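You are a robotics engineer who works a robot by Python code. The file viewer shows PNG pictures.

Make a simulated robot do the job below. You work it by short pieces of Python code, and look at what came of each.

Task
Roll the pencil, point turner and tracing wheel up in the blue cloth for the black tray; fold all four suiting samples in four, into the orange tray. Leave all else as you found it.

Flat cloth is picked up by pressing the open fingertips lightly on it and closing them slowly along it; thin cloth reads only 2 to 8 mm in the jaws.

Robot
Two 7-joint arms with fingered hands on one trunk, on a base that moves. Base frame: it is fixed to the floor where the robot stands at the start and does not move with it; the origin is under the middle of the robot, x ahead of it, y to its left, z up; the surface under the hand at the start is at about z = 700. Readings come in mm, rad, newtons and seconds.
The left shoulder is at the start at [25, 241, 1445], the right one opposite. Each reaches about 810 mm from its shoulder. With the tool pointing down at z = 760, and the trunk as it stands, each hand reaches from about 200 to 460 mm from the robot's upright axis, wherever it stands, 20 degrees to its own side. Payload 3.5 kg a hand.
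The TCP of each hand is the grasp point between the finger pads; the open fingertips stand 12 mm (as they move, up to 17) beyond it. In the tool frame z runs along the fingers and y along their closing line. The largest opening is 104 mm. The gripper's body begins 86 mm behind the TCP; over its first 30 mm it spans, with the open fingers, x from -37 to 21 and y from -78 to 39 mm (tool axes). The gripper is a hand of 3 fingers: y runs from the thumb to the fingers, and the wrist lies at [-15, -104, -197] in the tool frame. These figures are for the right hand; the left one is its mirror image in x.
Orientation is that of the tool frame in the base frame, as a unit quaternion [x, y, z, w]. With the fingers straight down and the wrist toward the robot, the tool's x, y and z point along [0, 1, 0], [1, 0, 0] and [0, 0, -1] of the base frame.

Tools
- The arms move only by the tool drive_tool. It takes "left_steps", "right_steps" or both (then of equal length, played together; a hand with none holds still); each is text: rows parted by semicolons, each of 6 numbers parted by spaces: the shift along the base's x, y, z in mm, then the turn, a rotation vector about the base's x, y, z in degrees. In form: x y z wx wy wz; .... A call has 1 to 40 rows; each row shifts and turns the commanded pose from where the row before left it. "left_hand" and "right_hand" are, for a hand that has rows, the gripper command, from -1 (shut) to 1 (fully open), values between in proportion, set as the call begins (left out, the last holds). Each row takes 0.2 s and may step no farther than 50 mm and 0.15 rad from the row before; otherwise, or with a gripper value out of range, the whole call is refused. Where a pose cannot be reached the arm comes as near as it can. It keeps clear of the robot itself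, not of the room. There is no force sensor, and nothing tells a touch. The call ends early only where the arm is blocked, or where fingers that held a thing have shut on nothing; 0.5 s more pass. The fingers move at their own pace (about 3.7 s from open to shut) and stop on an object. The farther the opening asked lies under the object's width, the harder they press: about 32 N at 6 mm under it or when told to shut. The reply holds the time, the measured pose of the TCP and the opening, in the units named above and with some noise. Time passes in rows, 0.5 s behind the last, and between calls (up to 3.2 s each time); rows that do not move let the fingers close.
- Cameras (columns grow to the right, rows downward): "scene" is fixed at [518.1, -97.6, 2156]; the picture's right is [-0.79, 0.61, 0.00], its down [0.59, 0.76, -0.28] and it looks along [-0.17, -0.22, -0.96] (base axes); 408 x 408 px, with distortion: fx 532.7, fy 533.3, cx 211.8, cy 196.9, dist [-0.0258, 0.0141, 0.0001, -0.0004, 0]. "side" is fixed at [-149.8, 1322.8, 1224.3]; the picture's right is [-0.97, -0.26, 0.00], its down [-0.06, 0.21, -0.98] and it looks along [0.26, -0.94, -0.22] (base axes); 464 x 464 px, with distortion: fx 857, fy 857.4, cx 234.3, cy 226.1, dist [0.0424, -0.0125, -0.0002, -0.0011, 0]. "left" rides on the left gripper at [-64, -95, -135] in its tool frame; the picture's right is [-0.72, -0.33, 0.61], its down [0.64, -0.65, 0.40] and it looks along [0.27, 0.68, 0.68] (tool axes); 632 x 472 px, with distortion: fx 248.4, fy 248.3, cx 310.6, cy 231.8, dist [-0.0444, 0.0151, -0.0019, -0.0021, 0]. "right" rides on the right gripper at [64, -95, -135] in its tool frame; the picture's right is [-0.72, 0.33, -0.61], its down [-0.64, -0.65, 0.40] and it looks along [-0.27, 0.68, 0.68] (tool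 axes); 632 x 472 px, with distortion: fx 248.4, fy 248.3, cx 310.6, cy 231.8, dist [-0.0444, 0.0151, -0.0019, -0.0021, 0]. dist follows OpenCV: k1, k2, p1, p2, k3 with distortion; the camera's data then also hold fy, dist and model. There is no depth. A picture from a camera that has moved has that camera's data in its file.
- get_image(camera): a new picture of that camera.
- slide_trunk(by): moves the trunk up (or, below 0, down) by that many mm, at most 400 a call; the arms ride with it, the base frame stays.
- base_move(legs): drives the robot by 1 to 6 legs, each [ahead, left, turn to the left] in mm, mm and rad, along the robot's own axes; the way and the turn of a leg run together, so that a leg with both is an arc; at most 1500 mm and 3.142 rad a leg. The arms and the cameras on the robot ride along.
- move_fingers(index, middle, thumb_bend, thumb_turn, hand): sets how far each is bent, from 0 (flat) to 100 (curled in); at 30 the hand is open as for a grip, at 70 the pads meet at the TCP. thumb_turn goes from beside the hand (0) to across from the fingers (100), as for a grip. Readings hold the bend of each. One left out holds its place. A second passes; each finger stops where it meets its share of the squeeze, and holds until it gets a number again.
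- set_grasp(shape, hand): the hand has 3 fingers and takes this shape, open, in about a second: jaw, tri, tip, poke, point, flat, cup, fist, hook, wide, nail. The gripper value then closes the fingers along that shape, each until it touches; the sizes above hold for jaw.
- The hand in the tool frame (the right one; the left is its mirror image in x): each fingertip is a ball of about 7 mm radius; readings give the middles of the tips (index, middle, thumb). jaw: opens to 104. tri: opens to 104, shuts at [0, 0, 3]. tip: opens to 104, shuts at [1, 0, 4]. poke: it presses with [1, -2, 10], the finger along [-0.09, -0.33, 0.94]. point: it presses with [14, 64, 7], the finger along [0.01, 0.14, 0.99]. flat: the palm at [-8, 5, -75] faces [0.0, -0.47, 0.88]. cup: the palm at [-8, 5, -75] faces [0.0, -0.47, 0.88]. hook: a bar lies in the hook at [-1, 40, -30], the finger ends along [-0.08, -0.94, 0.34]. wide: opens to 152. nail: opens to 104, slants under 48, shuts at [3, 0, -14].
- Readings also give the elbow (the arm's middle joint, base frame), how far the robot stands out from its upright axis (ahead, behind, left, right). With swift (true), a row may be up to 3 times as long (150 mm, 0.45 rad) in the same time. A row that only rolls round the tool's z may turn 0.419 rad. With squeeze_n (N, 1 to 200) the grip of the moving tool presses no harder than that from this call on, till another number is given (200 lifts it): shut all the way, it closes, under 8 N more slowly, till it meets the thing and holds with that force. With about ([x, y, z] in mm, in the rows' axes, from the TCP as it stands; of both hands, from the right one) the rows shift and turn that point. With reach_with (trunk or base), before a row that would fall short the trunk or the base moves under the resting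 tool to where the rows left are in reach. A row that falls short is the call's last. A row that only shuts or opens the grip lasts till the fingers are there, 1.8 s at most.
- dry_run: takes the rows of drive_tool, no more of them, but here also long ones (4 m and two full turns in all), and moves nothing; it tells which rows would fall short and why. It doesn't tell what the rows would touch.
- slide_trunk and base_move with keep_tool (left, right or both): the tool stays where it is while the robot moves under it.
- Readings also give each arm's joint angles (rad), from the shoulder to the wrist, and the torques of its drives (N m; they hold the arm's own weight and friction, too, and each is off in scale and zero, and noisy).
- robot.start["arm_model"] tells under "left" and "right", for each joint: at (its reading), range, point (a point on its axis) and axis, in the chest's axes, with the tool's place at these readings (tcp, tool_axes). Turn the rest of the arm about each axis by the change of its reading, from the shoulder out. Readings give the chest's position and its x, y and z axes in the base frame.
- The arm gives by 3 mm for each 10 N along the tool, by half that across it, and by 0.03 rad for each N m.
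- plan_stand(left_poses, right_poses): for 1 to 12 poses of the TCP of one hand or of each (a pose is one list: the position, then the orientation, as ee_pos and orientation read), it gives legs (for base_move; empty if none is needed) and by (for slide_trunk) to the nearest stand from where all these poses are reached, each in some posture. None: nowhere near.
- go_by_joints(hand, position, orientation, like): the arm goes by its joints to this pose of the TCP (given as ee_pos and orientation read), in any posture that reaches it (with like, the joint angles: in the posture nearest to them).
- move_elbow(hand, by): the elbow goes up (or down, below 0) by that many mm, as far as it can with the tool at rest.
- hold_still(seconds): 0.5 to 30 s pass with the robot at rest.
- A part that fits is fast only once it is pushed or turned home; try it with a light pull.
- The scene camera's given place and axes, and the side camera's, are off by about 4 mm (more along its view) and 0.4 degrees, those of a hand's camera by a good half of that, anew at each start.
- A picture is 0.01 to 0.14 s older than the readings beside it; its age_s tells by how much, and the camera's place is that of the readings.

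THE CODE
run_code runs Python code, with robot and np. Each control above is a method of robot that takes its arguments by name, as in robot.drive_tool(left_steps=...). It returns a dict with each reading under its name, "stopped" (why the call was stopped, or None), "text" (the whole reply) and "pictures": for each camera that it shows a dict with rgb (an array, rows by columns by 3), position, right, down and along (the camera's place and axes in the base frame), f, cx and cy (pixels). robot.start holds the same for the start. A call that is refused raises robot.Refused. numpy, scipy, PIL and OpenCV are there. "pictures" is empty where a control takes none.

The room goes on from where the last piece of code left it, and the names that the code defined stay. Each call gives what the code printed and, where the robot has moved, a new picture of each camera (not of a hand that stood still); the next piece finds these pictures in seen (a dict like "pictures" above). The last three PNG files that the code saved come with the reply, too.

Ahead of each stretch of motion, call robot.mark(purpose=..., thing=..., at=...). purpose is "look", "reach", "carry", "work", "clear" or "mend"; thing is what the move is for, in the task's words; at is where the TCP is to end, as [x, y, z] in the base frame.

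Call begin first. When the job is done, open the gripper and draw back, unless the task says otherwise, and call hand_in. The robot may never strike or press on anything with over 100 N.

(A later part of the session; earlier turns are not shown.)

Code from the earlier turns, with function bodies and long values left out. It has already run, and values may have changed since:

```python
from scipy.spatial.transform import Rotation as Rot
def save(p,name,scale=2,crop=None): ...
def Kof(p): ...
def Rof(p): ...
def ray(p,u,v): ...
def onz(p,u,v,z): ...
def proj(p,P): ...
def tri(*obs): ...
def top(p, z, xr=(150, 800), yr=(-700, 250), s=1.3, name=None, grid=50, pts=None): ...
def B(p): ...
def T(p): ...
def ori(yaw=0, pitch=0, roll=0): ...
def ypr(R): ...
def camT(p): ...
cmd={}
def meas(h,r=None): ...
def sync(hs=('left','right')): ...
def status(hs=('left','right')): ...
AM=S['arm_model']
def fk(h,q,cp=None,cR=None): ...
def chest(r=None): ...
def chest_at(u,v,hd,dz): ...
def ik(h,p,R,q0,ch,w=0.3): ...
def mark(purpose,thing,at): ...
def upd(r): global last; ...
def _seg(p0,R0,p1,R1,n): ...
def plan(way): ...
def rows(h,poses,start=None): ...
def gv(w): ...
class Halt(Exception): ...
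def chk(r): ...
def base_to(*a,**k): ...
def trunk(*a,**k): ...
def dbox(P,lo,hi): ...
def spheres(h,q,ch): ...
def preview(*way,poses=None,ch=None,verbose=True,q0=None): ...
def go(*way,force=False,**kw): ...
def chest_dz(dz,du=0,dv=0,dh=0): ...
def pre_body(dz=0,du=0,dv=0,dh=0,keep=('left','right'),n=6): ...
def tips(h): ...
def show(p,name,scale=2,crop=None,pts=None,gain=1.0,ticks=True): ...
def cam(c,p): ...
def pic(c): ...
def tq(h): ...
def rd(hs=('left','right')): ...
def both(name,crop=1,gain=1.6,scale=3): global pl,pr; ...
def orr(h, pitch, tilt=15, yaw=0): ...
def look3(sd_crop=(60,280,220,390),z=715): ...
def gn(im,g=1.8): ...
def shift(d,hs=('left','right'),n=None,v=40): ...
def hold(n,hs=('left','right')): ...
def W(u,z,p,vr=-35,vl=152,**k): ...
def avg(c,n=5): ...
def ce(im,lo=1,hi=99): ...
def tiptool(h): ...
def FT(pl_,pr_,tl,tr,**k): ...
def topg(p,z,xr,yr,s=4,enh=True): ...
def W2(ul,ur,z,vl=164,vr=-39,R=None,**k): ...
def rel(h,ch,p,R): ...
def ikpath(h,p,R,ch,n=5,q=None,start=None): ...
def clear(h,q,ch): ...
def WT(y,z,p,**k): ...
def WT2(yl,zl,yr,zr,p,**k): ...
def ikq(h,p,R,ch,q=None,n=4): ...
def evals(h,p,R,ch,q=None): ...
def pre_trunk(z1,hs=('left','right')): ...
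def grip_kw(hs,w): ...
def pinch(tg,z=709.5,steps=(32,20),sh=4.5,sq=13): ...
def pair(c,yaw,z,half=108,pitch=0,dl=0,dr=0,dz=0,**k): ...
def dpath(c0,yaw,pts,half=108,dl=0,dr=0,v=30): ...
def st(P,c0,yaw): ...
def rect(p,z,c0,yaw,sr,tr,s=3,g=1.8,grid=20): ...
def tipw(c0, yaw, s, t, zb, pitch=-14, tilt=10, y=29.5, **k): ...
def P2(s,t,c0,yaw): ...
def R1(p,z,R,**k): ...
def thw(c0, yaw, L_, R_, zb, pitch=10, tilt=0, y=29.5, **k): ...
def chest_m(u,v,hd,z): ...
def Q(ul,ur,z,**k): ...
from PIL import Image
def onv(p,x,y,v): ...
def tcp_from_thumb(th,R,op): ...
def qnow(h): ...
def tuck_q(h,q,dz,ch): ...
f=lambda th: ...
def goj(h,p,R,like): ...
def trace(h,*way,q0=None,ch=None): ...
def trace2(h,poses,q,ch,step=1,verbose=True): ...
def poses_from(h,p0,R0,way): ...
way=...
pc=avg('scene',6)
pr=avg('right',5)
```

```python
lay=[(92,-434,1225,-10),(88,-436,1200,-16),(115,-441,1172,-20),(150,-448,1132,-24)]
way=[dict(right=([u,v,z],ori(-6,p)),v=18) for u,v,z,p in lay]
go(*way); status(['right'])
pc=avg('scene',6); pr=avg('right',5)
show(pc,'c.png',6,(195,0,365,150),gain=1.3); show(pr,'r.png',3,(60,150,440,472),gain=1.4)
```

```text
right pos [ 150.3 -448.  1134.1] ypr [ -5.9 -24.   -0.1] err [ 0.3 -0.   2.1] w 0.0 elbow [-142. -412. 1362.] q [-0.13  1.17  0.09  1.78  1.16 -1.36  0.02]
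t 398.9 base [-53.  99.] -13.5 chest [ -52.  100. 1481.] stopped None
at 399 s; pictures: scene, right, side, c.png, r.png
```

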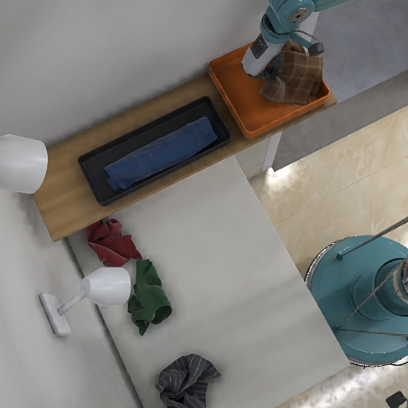

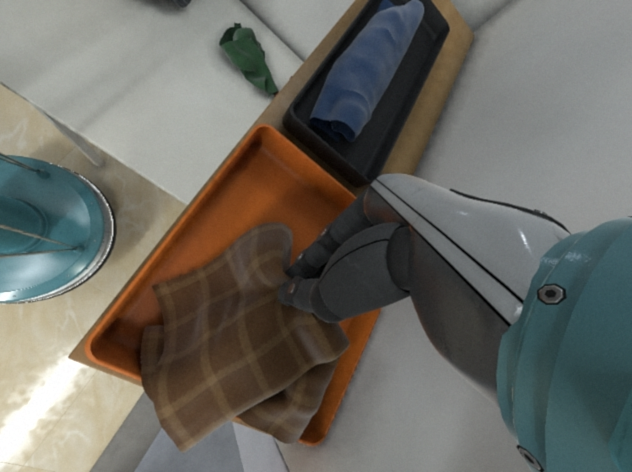

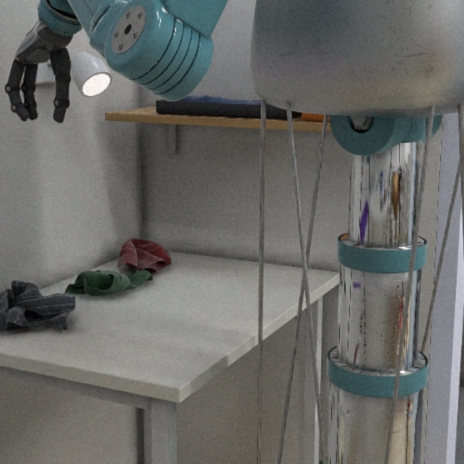

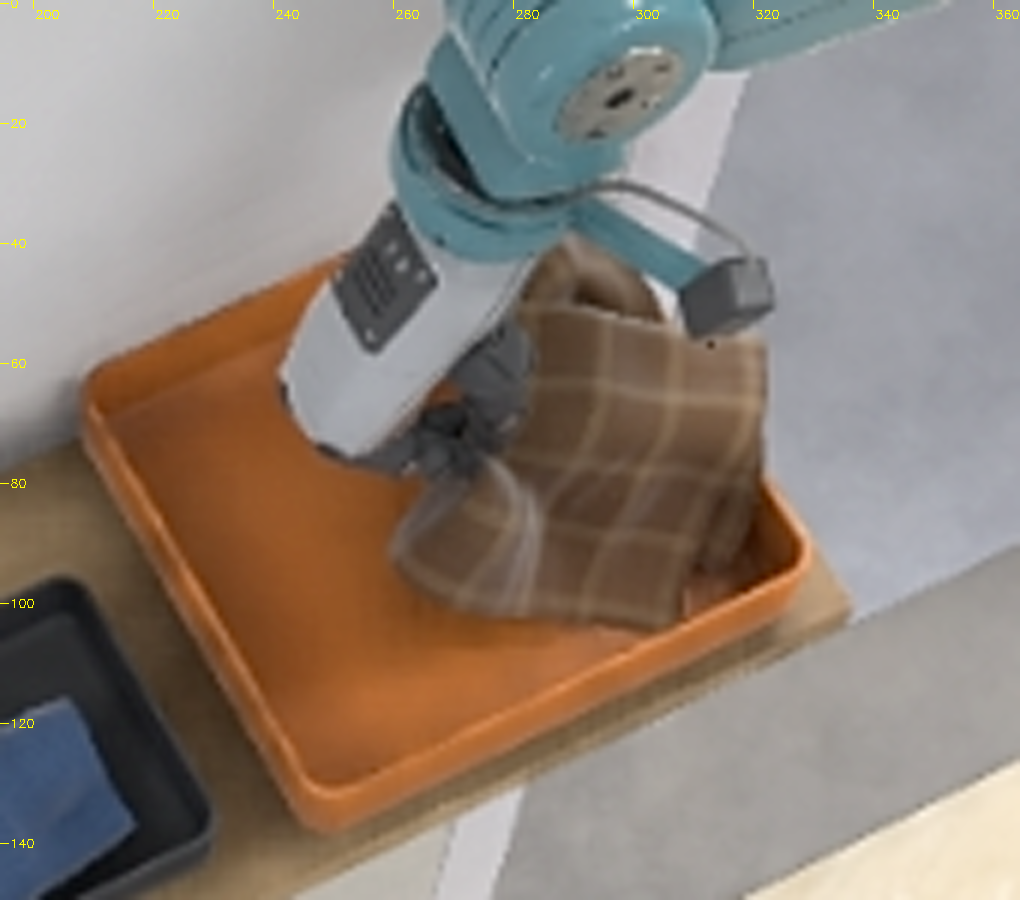

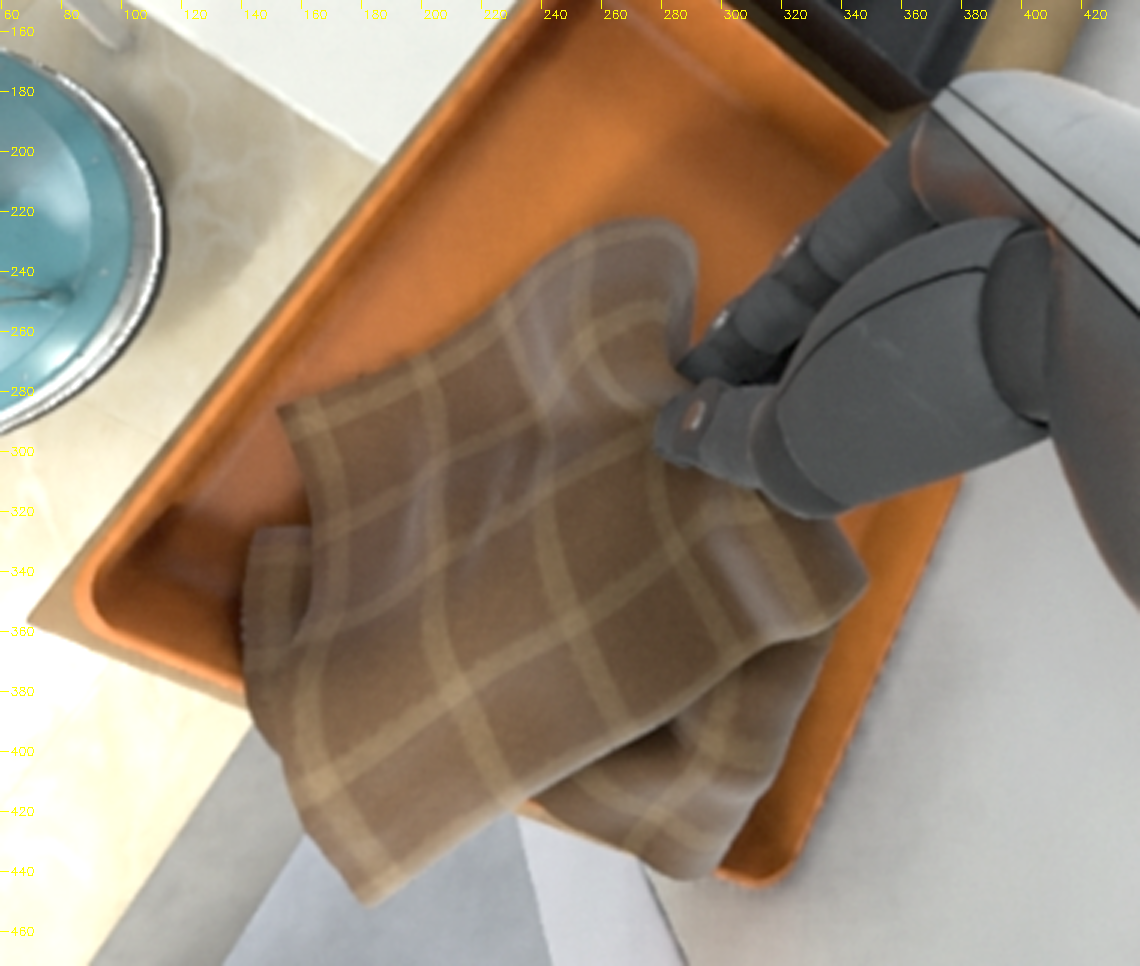

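```python
lay=[(178,-452,1118,-26),(196,-455,1104,-26)]
way=[dict(right=([u,v,z],ori(-6,p)),v=14) for u,v,z,p in lay]
go(*way); status(['right'])
pc=avg('scene',6); pr=avg('right',5)
show(pc,'c.png',6,(195,0,365,150),gain=1.3); show(pr,'r.png',3,(20,130,440,472),gain=1.4)
```

```text
right pos [ 196.4 -454.6 1105. ] ypr [ -6.2 -26.1   0.2] err [0.4 0.4 1. ] w 0.0 elbow [ -84. -401. 1330.] q [ 0.24  1.02 -0.2   1.54  1.05 -1.43 -0.05]
t 400.2 base [-53.  99.] -13.5 chest [ -51.  100. 1481.] stopped None
at 400 s; pictures: scene, right, side, c.png, r.png
```

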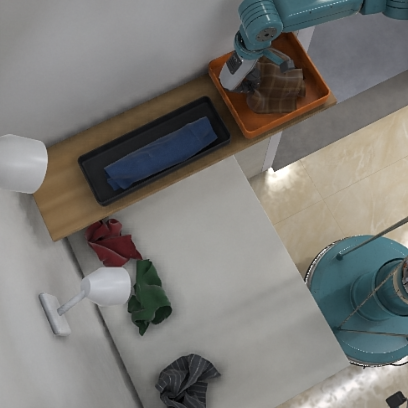

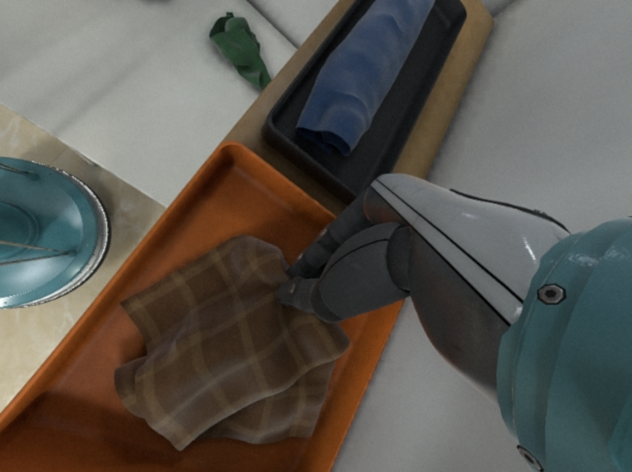

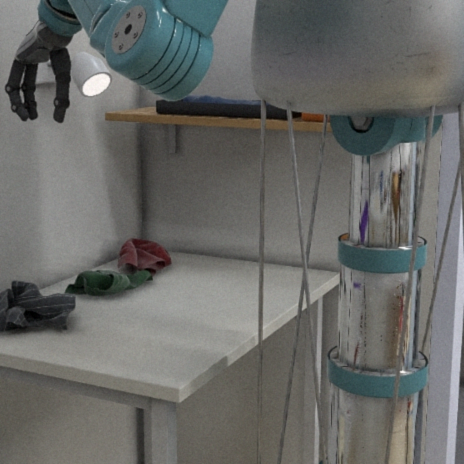

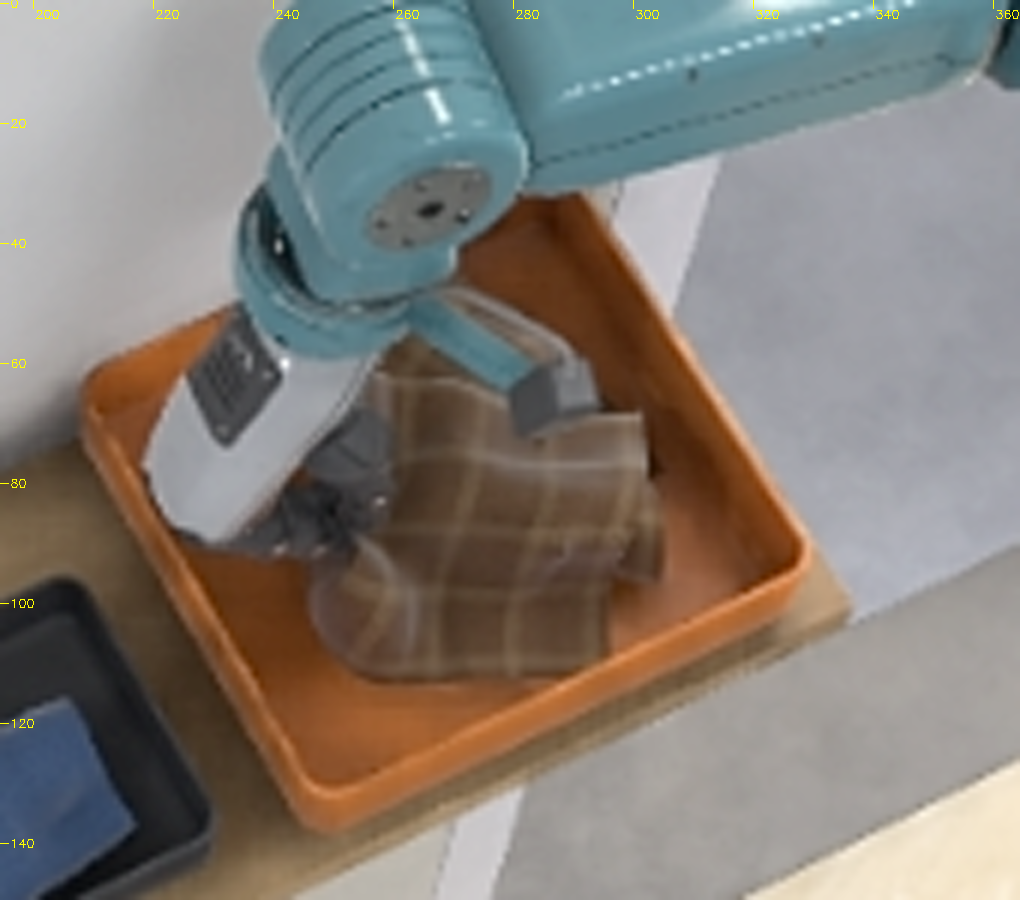

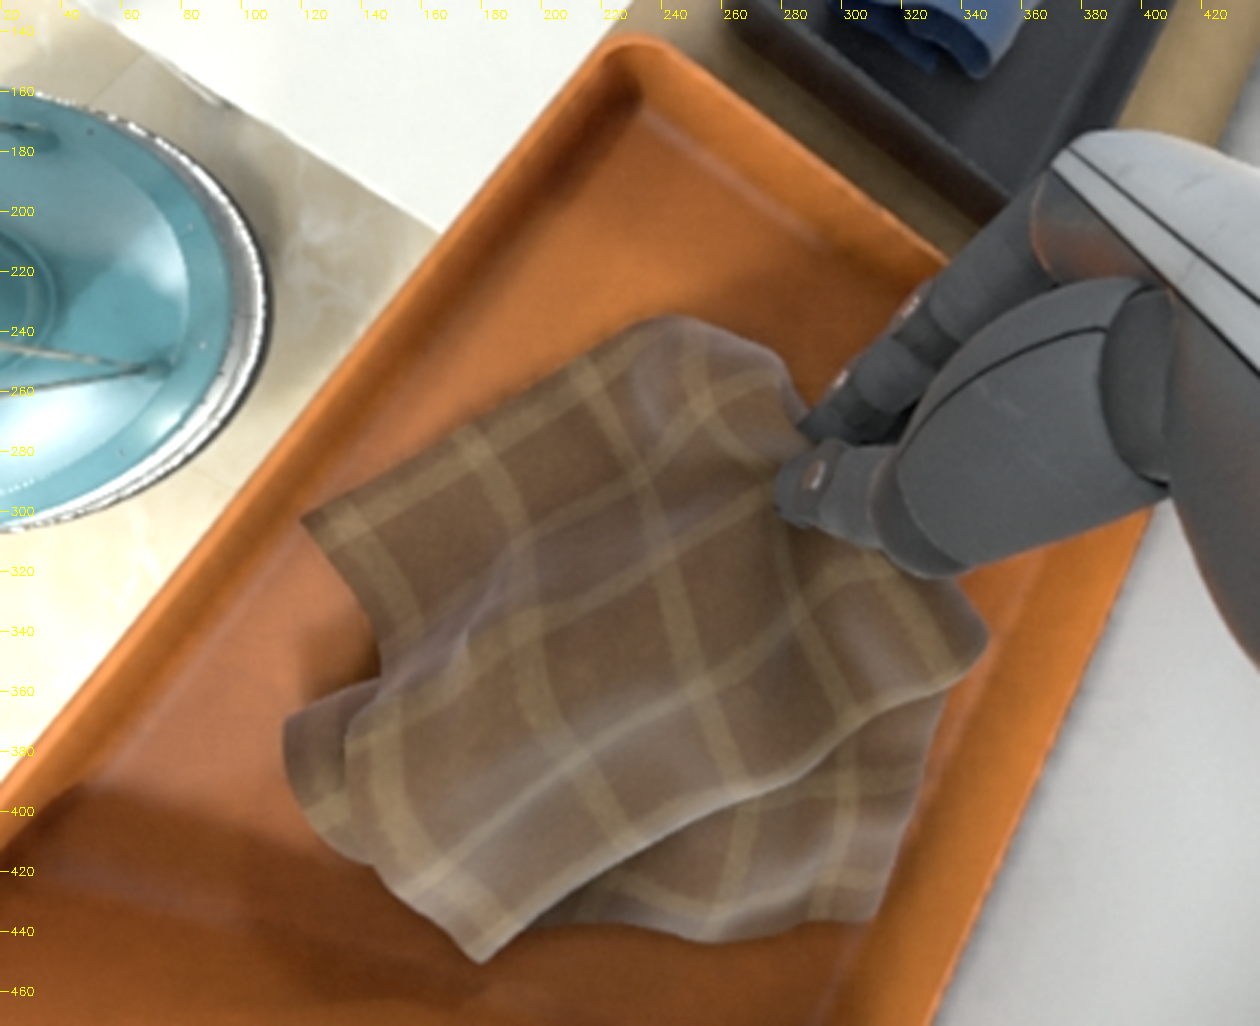

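```python
pc=avg('scene',10); pr=avg('right',8)
a=rect(pr,1072,(0,0),0,(40,260),(-565,-355),4,1.5); b=rect(pc,1072,(0,0),0,(40,260),(-565,-355),4,1.4)
Image.fromarray(np.hstack([np.array(a),np.array(b)])).save('t.png')
for nm,a,b in [('top near',(120,303),(296,109)),('top far',(179,450),(301,69)),('lobe',(115,375),(304,96)),('centre',(349,342),(257,62)),('nearfold',(246,235),(252,110))]:
    print(nm,tri((pr,*a),(pc,*b)))
print(np.round(onz(pr,311,436,1068)))
```

```text
top near (array([ 130.6, -369.3, 1091.3]), [0.6, 0.6])
top far (array([  75.1, -444.8, 1099.6]), [1.0, 1.0])
lobe (array([  95.7, -390.2, 1087.5]), [1.2, 1.2])
centre (array([ 176.1, -475.3, 1159.6]), [2.3, 2.3])
nearfold (array([ 209.7, -414.5, 1073.4]), [4.1, 4.1])
[  93. -551. 1068.]
at 400 s; pictures: t.png
```

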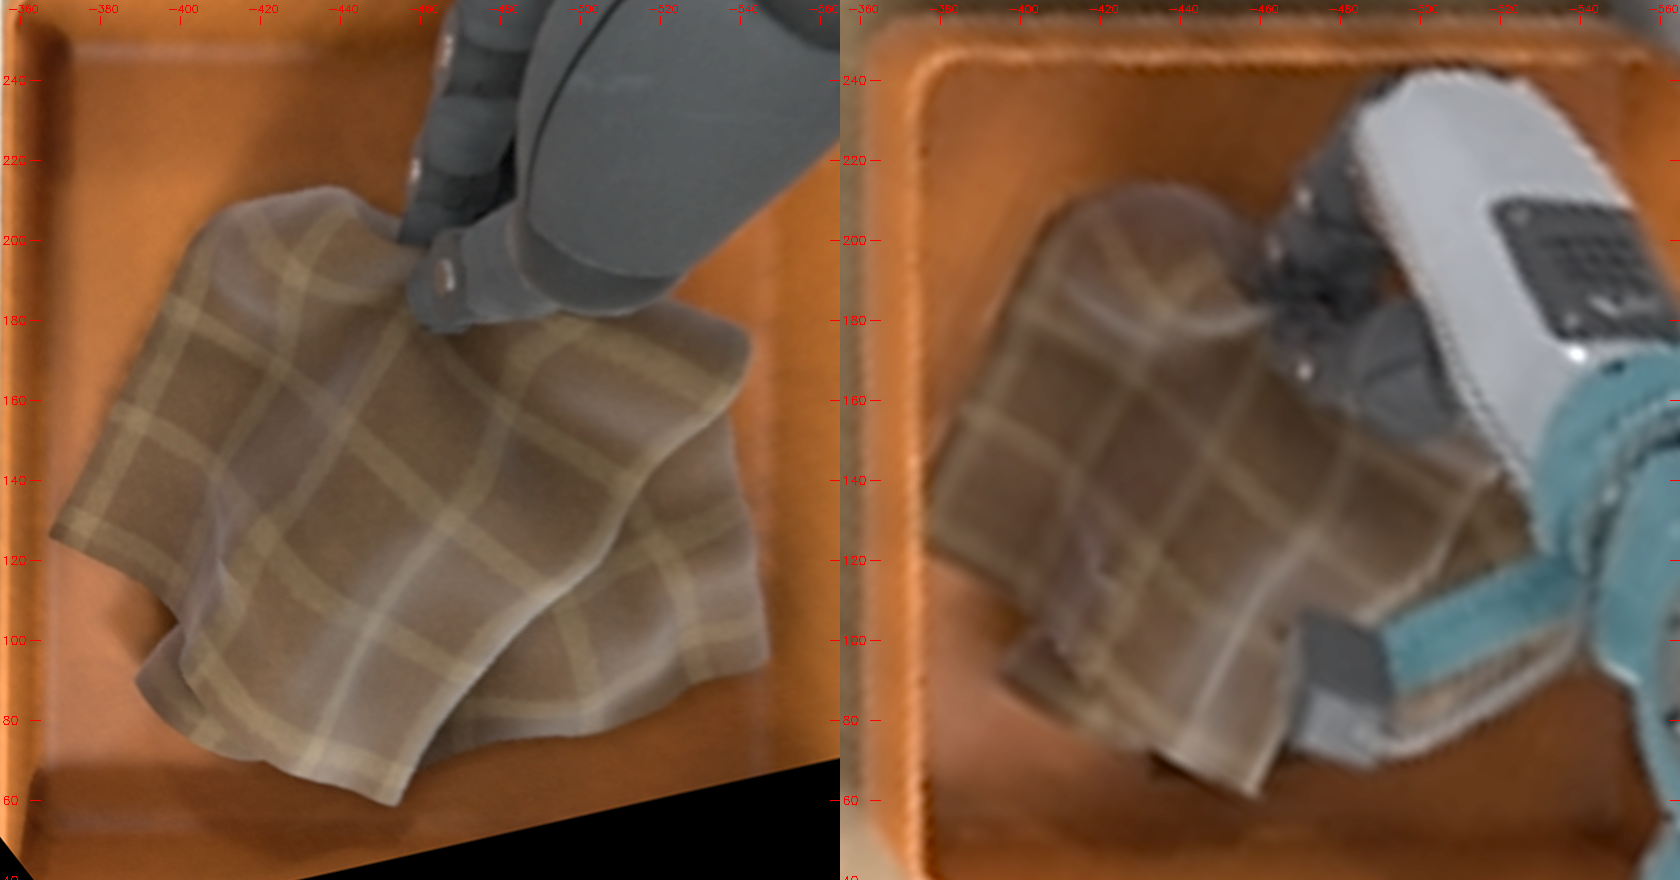

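```python
def simE(bu,bv,hd,zc,yaw,verbose=False):
    ch=chest_m(bu,bv,hd,zc)
    sg=1 if abs(yaw)>90 else -1   # direction of first travel along u
    u0=151-sg*52
    path=[(0,1345,20),(0,1295,15),(40,1255,10),(90,1205,5),(135,1160,0),(110,1160,-8),(70,1140,-18),(40,1110,-25),(22,1090,-28),(8,1098,-28),(8,1140,-20)]
    best=None
    for seed in ([0.9,0.3,-0.8,1.5,0.5,-1.5,0],[0.9,0.6,-1.2,1.5,0.8,-1.3,-0.3],[0.9,0.3,-0.3,1.5,-0.8,-1.3,1.8],[1.3,0.6,-1.2,1.2,1.2,-1.3,-0.5]):
        q=np.array(seed,float); wm=9;wc=(999,);we=0;ex=0;L=[]
        for s,z,p in path:
            P=np.array([u0+sg*s,-460,z]);R=ori(yaw,p)
            for _ in range(2): r=ik('left',P,R,q,ch); q=r[0]
            rg=np.array(AM['left']['range']); m=np.minimum(q-rg[:,0],rg[:,1]-q); c=clear('left',q,ch); pts=fk('left',q,*ch)[2]
            wm=min(wm,m.min()); wc=min(wc,c); we=max(we,r[1]); ex=max(ex,np.linalg.norm(pts[5]-pts[1])); L.append((P,np.round(q,2),np.round(pts[3]),c))
        sc=(we<2,wm)
        if best is None or sc>best[0]: best=(sc,round(wm,2),wc,round(float(we),1),round(ex),L)
    print((bu,bv,hd,zc,yaw),best[1:5])
    if verbose:
        for l in best[5]: print('   ',l)
for yaw in (180,0):
    for b in [(-53,99,-80),(-20,0,-60),(-20,0,-80),(-20,-50,-70),(-20,-50,-95),(0,-100,-55)]:
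        simE(*b,1500,yaw)
```

```text
(-53, 99, -80, 1500, 180) (np.float64(0.16), (33, 'rwall', 11), 29.3, 583)
(-20, 0, -60, 1500, 180) (np.float64(0.0), (20, 'rwall', 11), 22.1, 583)
(-20, 0, -80, 1500, 180) (np.float64(0.47), (20, 'rwall', 11), 0.0, 536)
(-20, -50, -70, 1500, 180) (np.float64(0.38), (20, 'rwall', 11), 0.0, 527)
(-20, -50, -95, 1500, 180) (np.float64(0.35), (20, 'rwall', 11), 0.0, 434)
(0, -100, -55, 1500, 180) (np.float64(0.12), (20, 'rwall', 11), 0.0, 535)
(-53, 99, -80, 1500, 0) (np.float64(0.0), (4, 'rwall', 15), 26.0, 583)
(-20, 0, -60, 1500, 0) (np.float64(0.0), (4, 'rwall', 15), 48.1, 575)
(-20, 0, -80, 1500, 0) (np.float64(0.01), (4, 'rwall', 15), 0.0, 548)
(-20, -50, -70, 1500, 0) (np.float64(0.01), (4, 'rwall', 15), 0.0, 538)
(-20, -50, -95, 1500, 0) (np.float64(0.0), (4, 'rwall', 15), 0.3, 455)
(0, -100, -55, 1500, 0) (np.float64(0.0), (4, 'rwall', 15), 78.9, 517)
at 400 s; pictures: none, as the robot has not moved
```

```python
mark('mend','brown suiting sample',(330,-30,1230))
way=[dict(right=([185,-450,1160],ori(-6,-18)),v=30),dict(right=([170,-440,1265],ori(-6,0)),v=40),dict(right=([250,-260,1270],ori(-6,0)),v=45),dict(right=([340,-40,1230],ori(-10,0)),v=45)]
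go(*way); status()
pc=avg('scene',6); pr=avg('right',5); pl=avg('left',5); ps=avg('side',5)
show(pl,'l.png',2,gain=1.5); show(pr,'r.png',3,(120,160,440,452),gain=1.6); show(ps,'s.png',4,(60,0,300,200),gain=1.5)
```

```text
left pos [ 419.9  249.5 1114.8] ypr [-10.    0.1  -0.2] err [-0.1 -0.7  1.5] w 44.3 elbow [ 110.  440. 1212.] q [ 0.12  0.46 -0.24  2.08  0.22 -1.45  0.47]
right pos [ 339.6  -39.4 1231.4] ypr [-10.    0.2   0. ] err [-0.4  0.6  1.4] w 0.0 elbow [ 118. -248. 1288.] q [ 0.82  0.27 -0.97  2.09  0.33 -1.9   1.04]
t 404.1 base [-53.  99.] -13.5 chest [ -52.   99. 1481.] stopped None
at 405 s; pictures: scene, right, side, l.png, r.png, s.png
```

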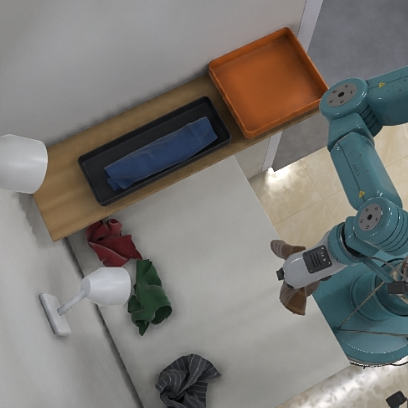

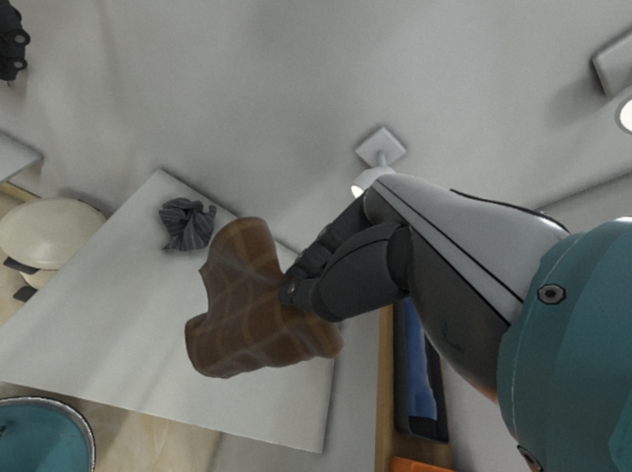

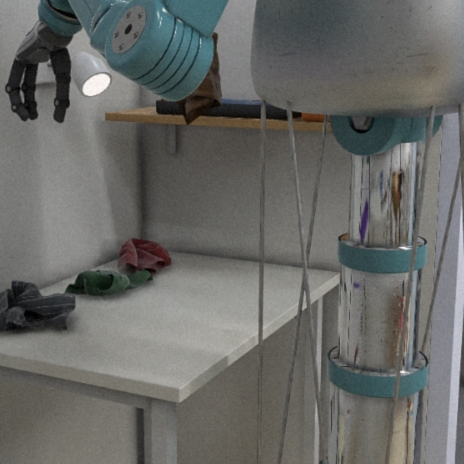

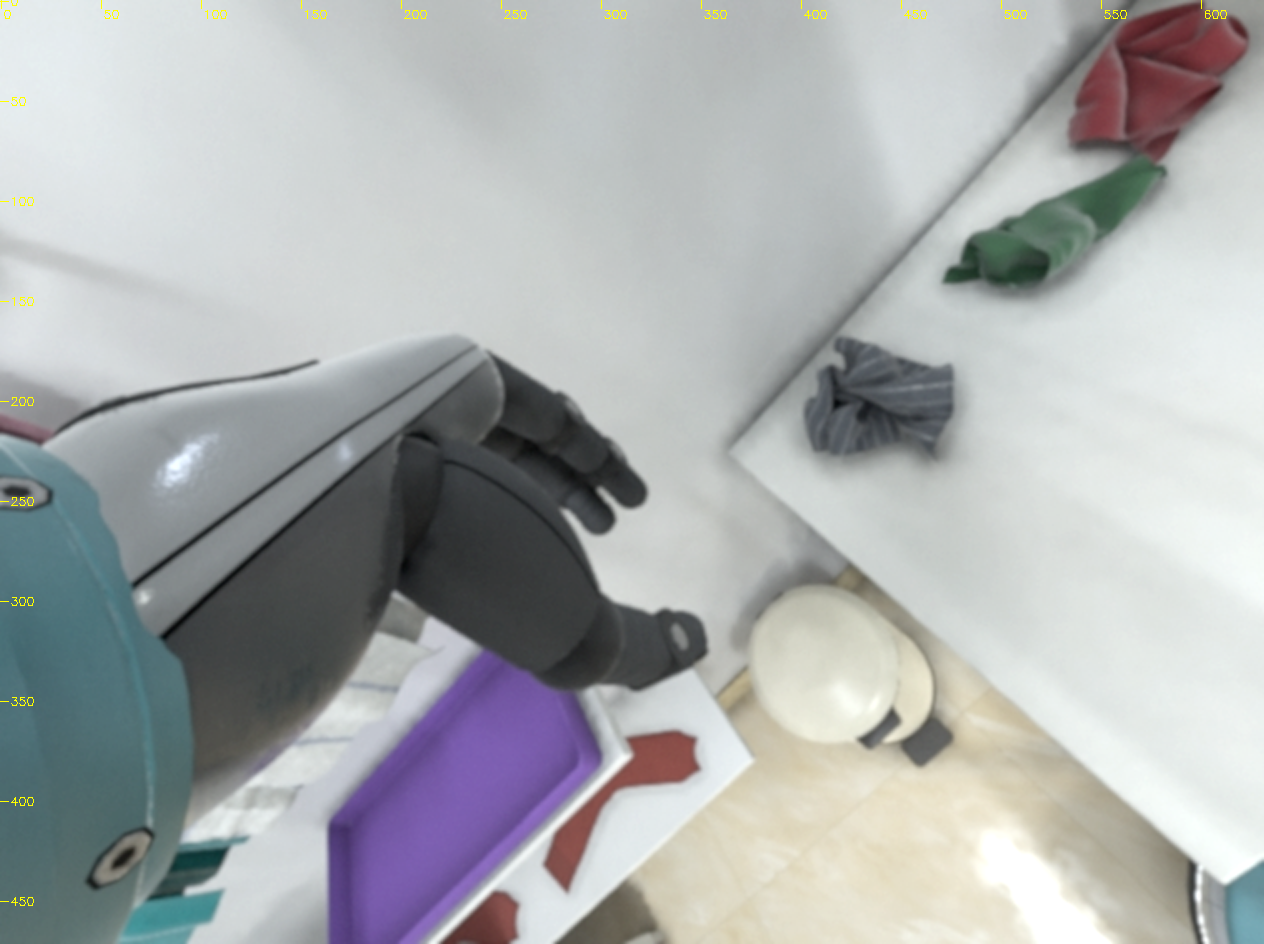

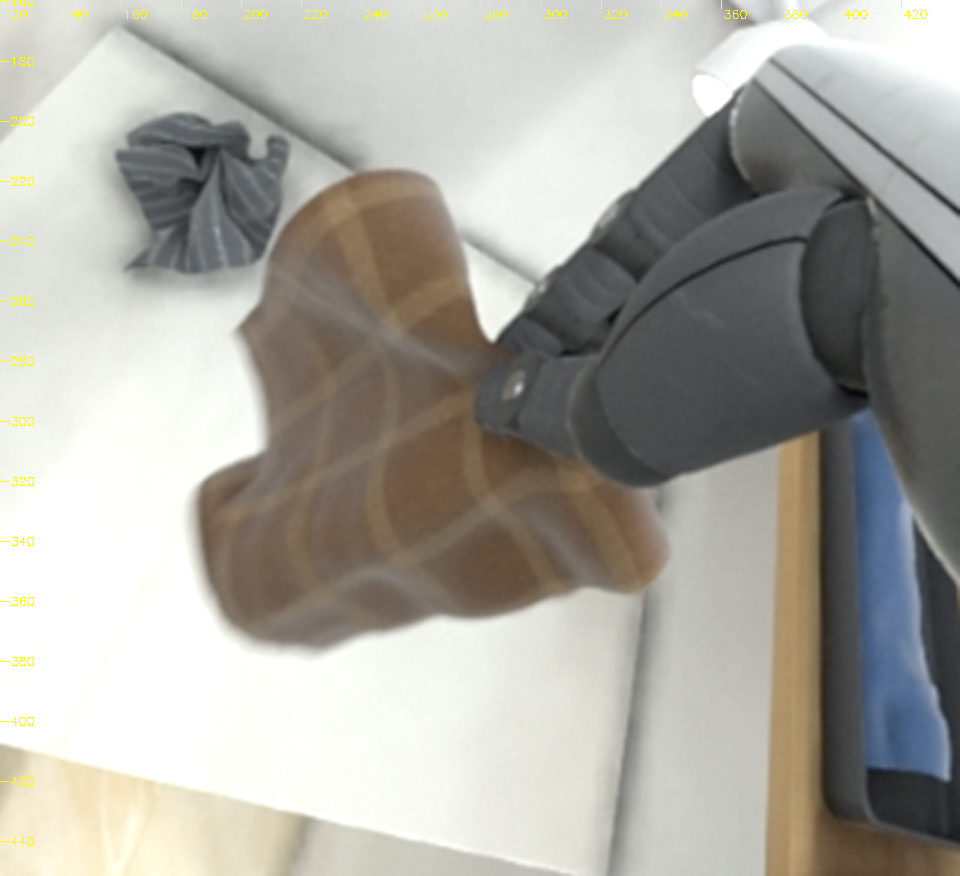

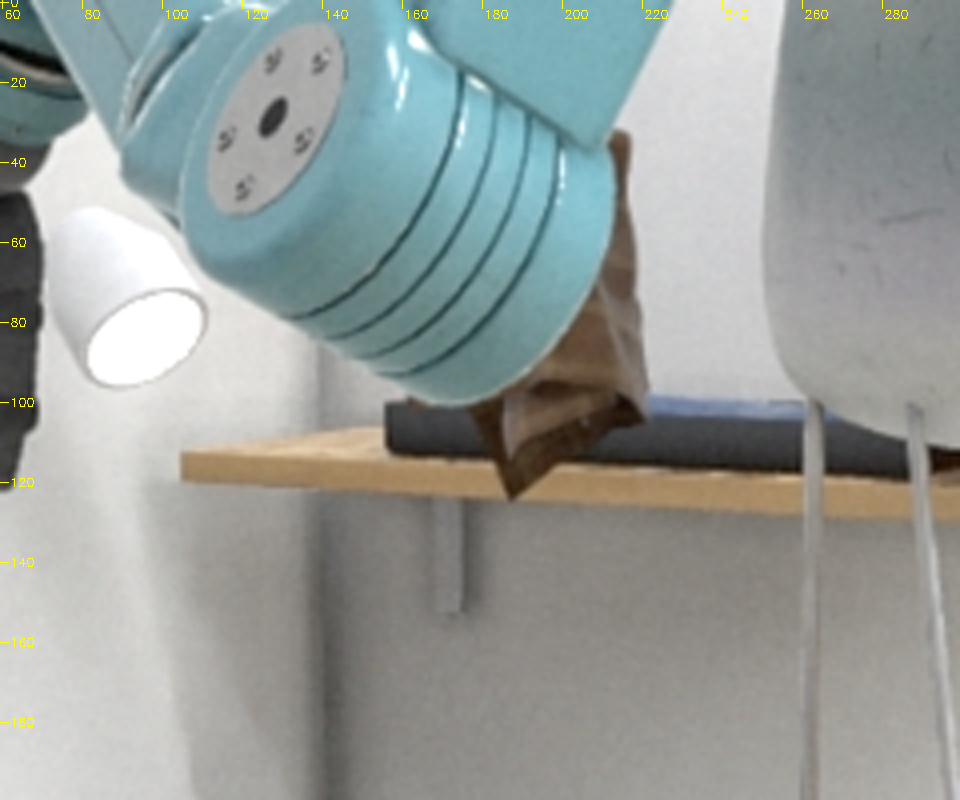

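```python
def mk(z,y):
    z=np.array(z,float); z/=np.linalg.norm(z); y=np.array(y,float); y-=z*(y@z); y/=np.linalg.norm(y)
    return Rot.from_matrix(np.c_[np.cross(y,z),y,z])
print(tri((pr,199,270),(ps,186.5,114.5)), tri((pr,199,270),(ps,187.5,124.5)))
Rp=mk([0.0,-1,-0.15],[1,0,0])
way=[dict(left=([345,105,1125],Rp),v=35)]
trace('left',*way); go(*way,dry=True)
```

```text
(array([ 344.5,   -2.8, 1103.3]), [23.6, 23.6]) (array([ 348.2,   -6.2, 1086.9]), [26.8, 26.8])
[ 413.  237. 1114.] [  97.  441. 1210.] (303, 'wall', 14) [ 0.07  0.45 -0.19  2.09  0.31 -1.38  0.51]
[ 406.  224. 1115.] [  84.  443. 1207.] (309, 'wall', 14) [ 0.02  0.44 -0.14  2.1   0.4  -1.3   0.54]
[ 399.  211. 1116.] [  71.  445. 1205.] (315, 'wall', 14) [-0.02  0.44 -0.11  2.1   0.48 -1.21  0.57]
[ 393.  197. 1118.] [  58.  447. 1204.] (322, 'wall', 14) [-0.07  0.43 -0.09  2.09  0.57 -1.11  0.59]
[ 386.  184. 1119.] [  46.  448. 1203.] (328, 'wall', 14) [-0.12  0.42 -0.07  2.08  0.66 -1.    0.6 ]
[ 379.  171. 1120.] [  34.  449. 1203.] (335, 'wall', 14) [-0.16  0.42 -0.07  2.06  0.75 -0.89  0.59]
[ 372.  158. 1121.] [  24.  450. 1203.] (342, 'wall', 14) [-0.2   0.41 -0.09  2.02  0.86 -0.76  0.57]
[ 365.  145. 1122.] [  15.  449. 1203.] (349, 'wall', 14) [-0.22  0.4  -0.11  1.98  1.   -0.64  0.51]
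[ 359.  131. 1123.] [  10.  449. 1203.] (357, 'wall', 14) [-0.24  0.4  -0.16  1.93  1.18 -0.52  0.41]
[ 352.  118. 1124.] [   7.  447. 1203.] (364, 'wall', 14) [-0.25  0.4  -0.21  1.87  1.46 -0.41  0.21]
[ 345.  105. 1125.] [  -2.  430. 1197.] (372, 'wall', 14) [-0.26  0.33 -0.22  1.8   1.78 -0.4  -0.08]
11 rows every row is in reach
left fingertips at the last pose, as now bent (base frame): [[386.0, 30.0, 1132.0], [387.0, 33.0, 1116.0], [327.0, 43.0, 1127.0]]
at 405 s; pictures: scene, side
```

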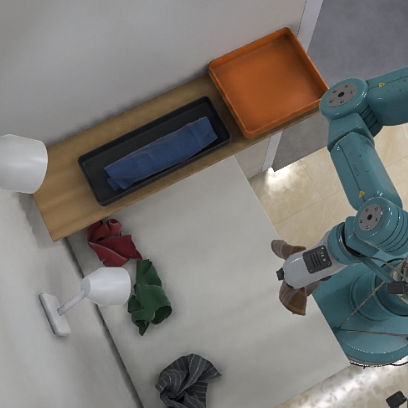

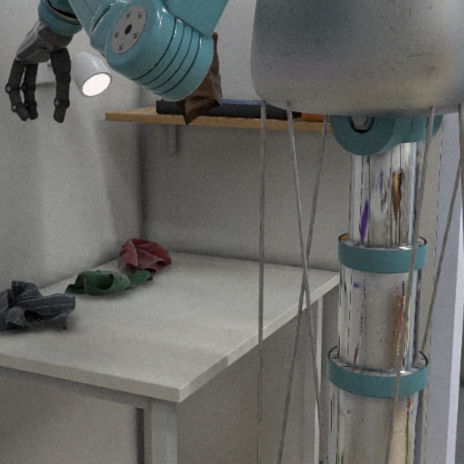

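```python
mark('reach','brown suiting sample (corner)',(350,0,1130))
go(dict(left=([355,105,1135],Rp),v=35),L=34); status()
pc=avg('scene',6); pr=avg('right',5); pl=avg('left',5); ps=avg('side',5)
show(pl,'l.png',4,(220,60,520,330),gain=1.6); show(pr,'r.png',3,(60,130,440,452),gain=1.6); show(ps,'s.png',5,(80,0,280,160),gain=1.5)
```

```text
left pos [ 354.3  104.7 1136.7] ypr [ -0.2  -0.2 -81.4] err [-0.7 -0.3  1.7] w 32.4 elbow [ -11.  396. 1187.] q [-0.26  0.2  -0.08  1.83  1.56 -0.57  0.05]
right pos [ 339.8  -39.2 1231.8] ypr [-10.    0.2   0.1] err [-0.2  0.8  1.8] w 0.0 elbow [ 118. -249. 1288.] q [ 0.82  0.27 -0.97  2.09  0.33 -1.9   1.04]
t 407.9 base [-53.  99.] -13.5 chest [ -52.  100. 1481.] stopped None
at 408 s; pictures: scene, left, side, l.png, r.png, s.png
```

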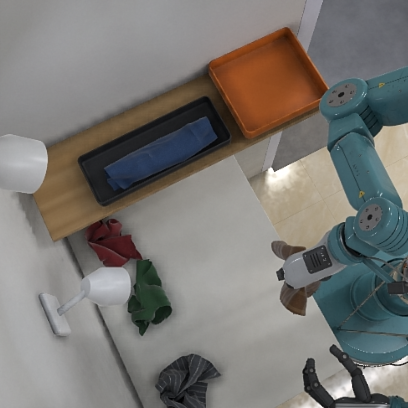

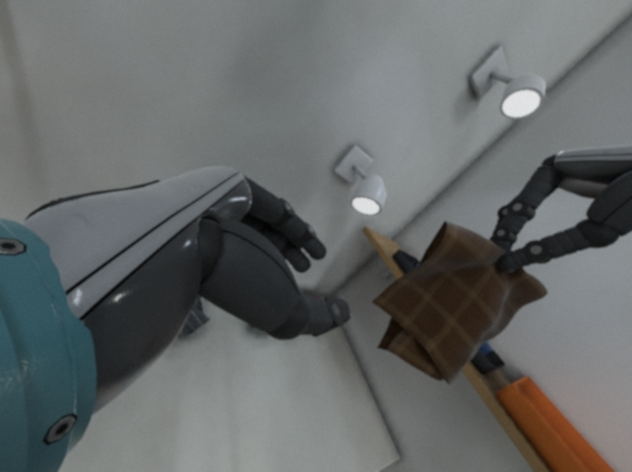

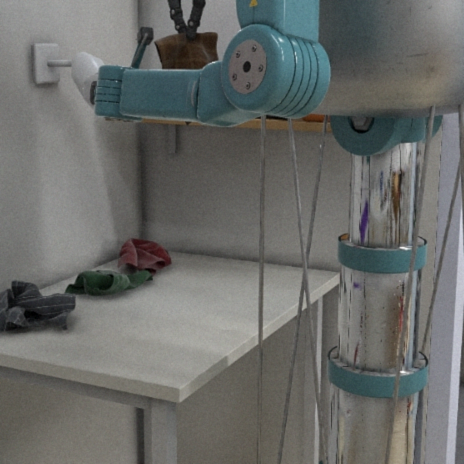

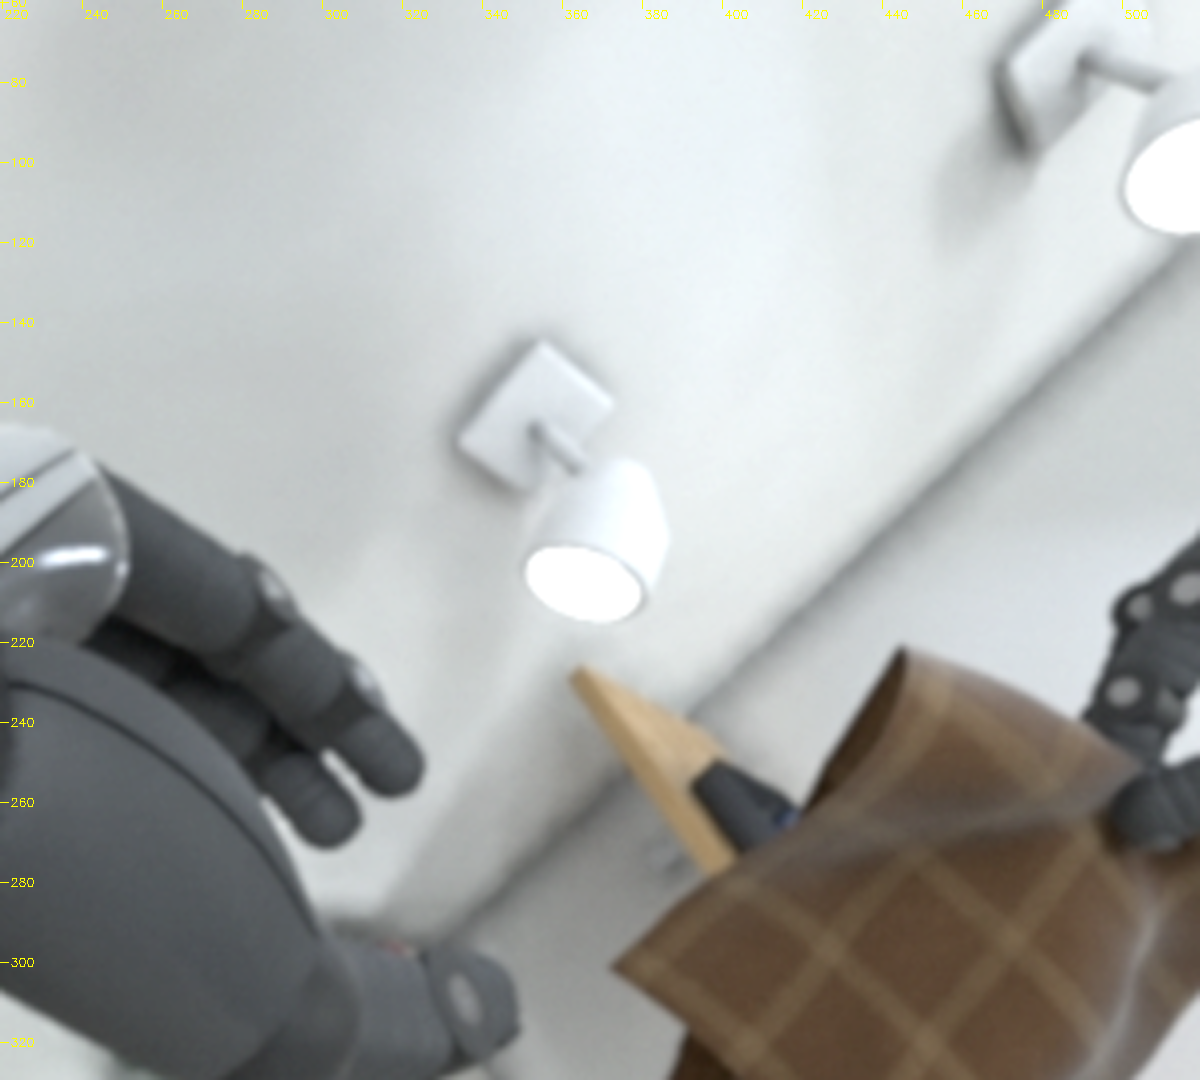

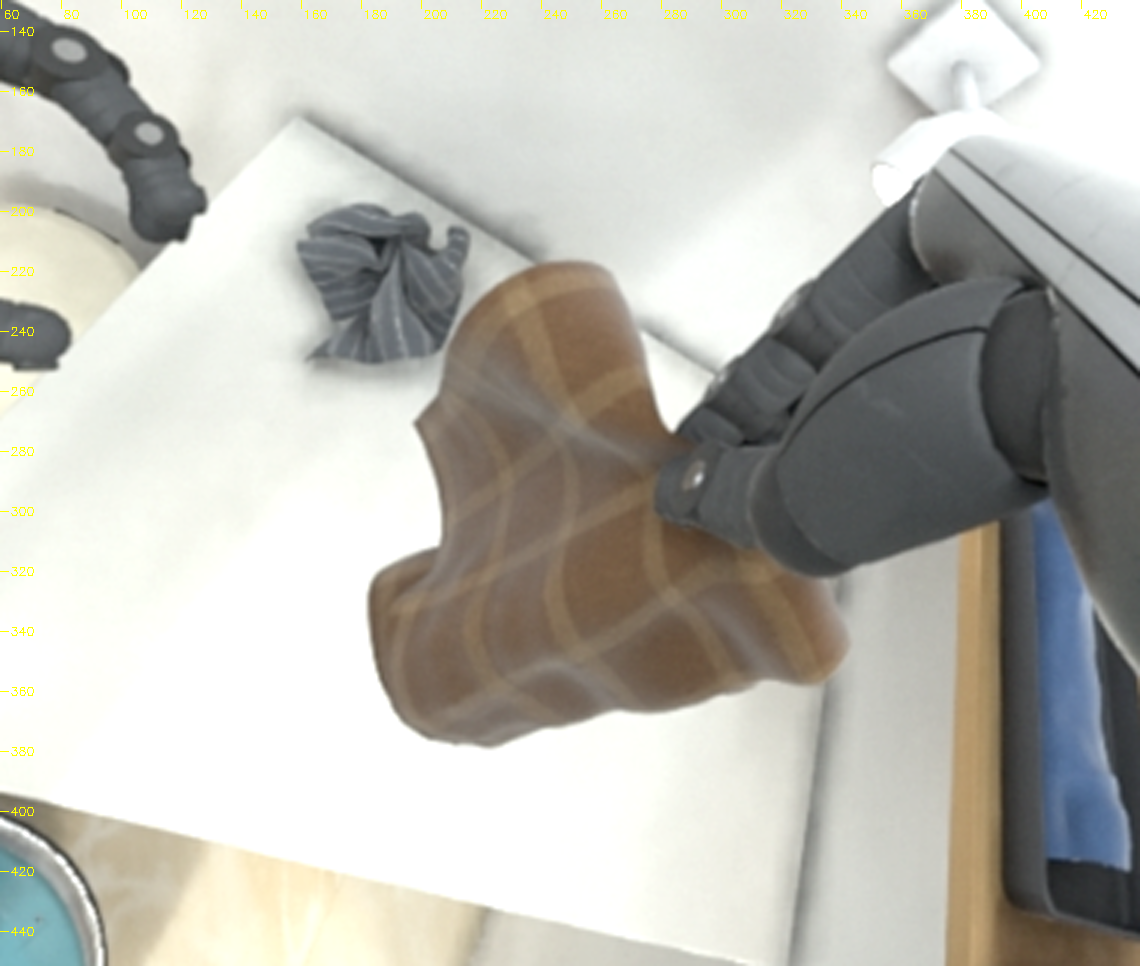

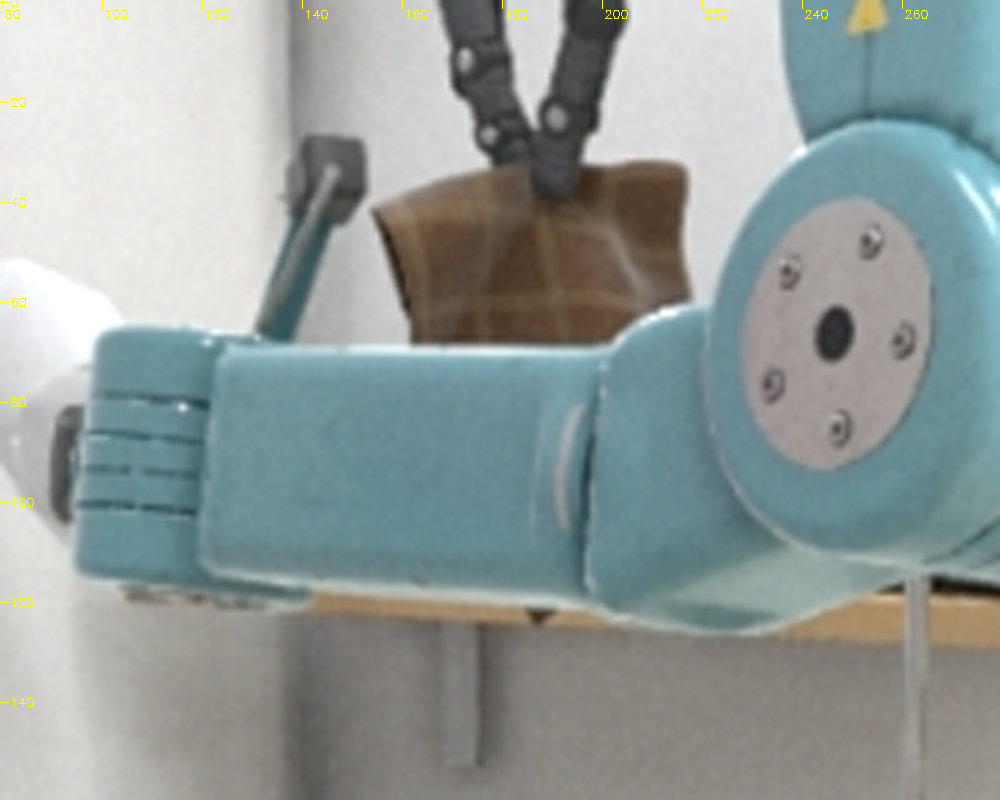

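```python
show(pl,'l.png',6,(350,210,560,395),gain=1.9); show(pr,'r.png',8,(170,225,280,335),gain=1.9)
def edge3(C,obs):
    ns=[]
    for p,xy in obs:
        o,d=ray(p,*xy); n=np.cross(d,C-o); ns.append(n/np.linalg.norm(n))
    u,s,vt=np.linalg.svd(np.array(ns)); e=vt[-1]
    p,xy=obs[0]; a=np.array(proj(p,C)).ravel(); b=np.array(proj(p,C+10*e)).ravel()
    if (b-a)@(np.array(xy)-a)<0: e=-e
    return e,s
C,er=tri((pl,372.5,301),(pr,198,271)); print(C,er)
e1,s1=edge3(C,[(pl,(400,278.5)),(pr,(206,261))]); e2,s2=edge3(C,[(pl,(400,322)),(pr,(205.5,292))])
print(e1,s1,e2,s2,np.degrees(np.arccos(e1@e2)))
```

```text
[ 359.7    9.4 1119.7] [0.3, 0.3]
[-0.02408873  0.06159214  0.99781067] [1.25047325 0.6605427 ] [-0.73989227 -0.65959376  0.13227055] [1.31331975 0.52458673] 83.73205323194333
at 408 s; pictures: l.png, r.png
```

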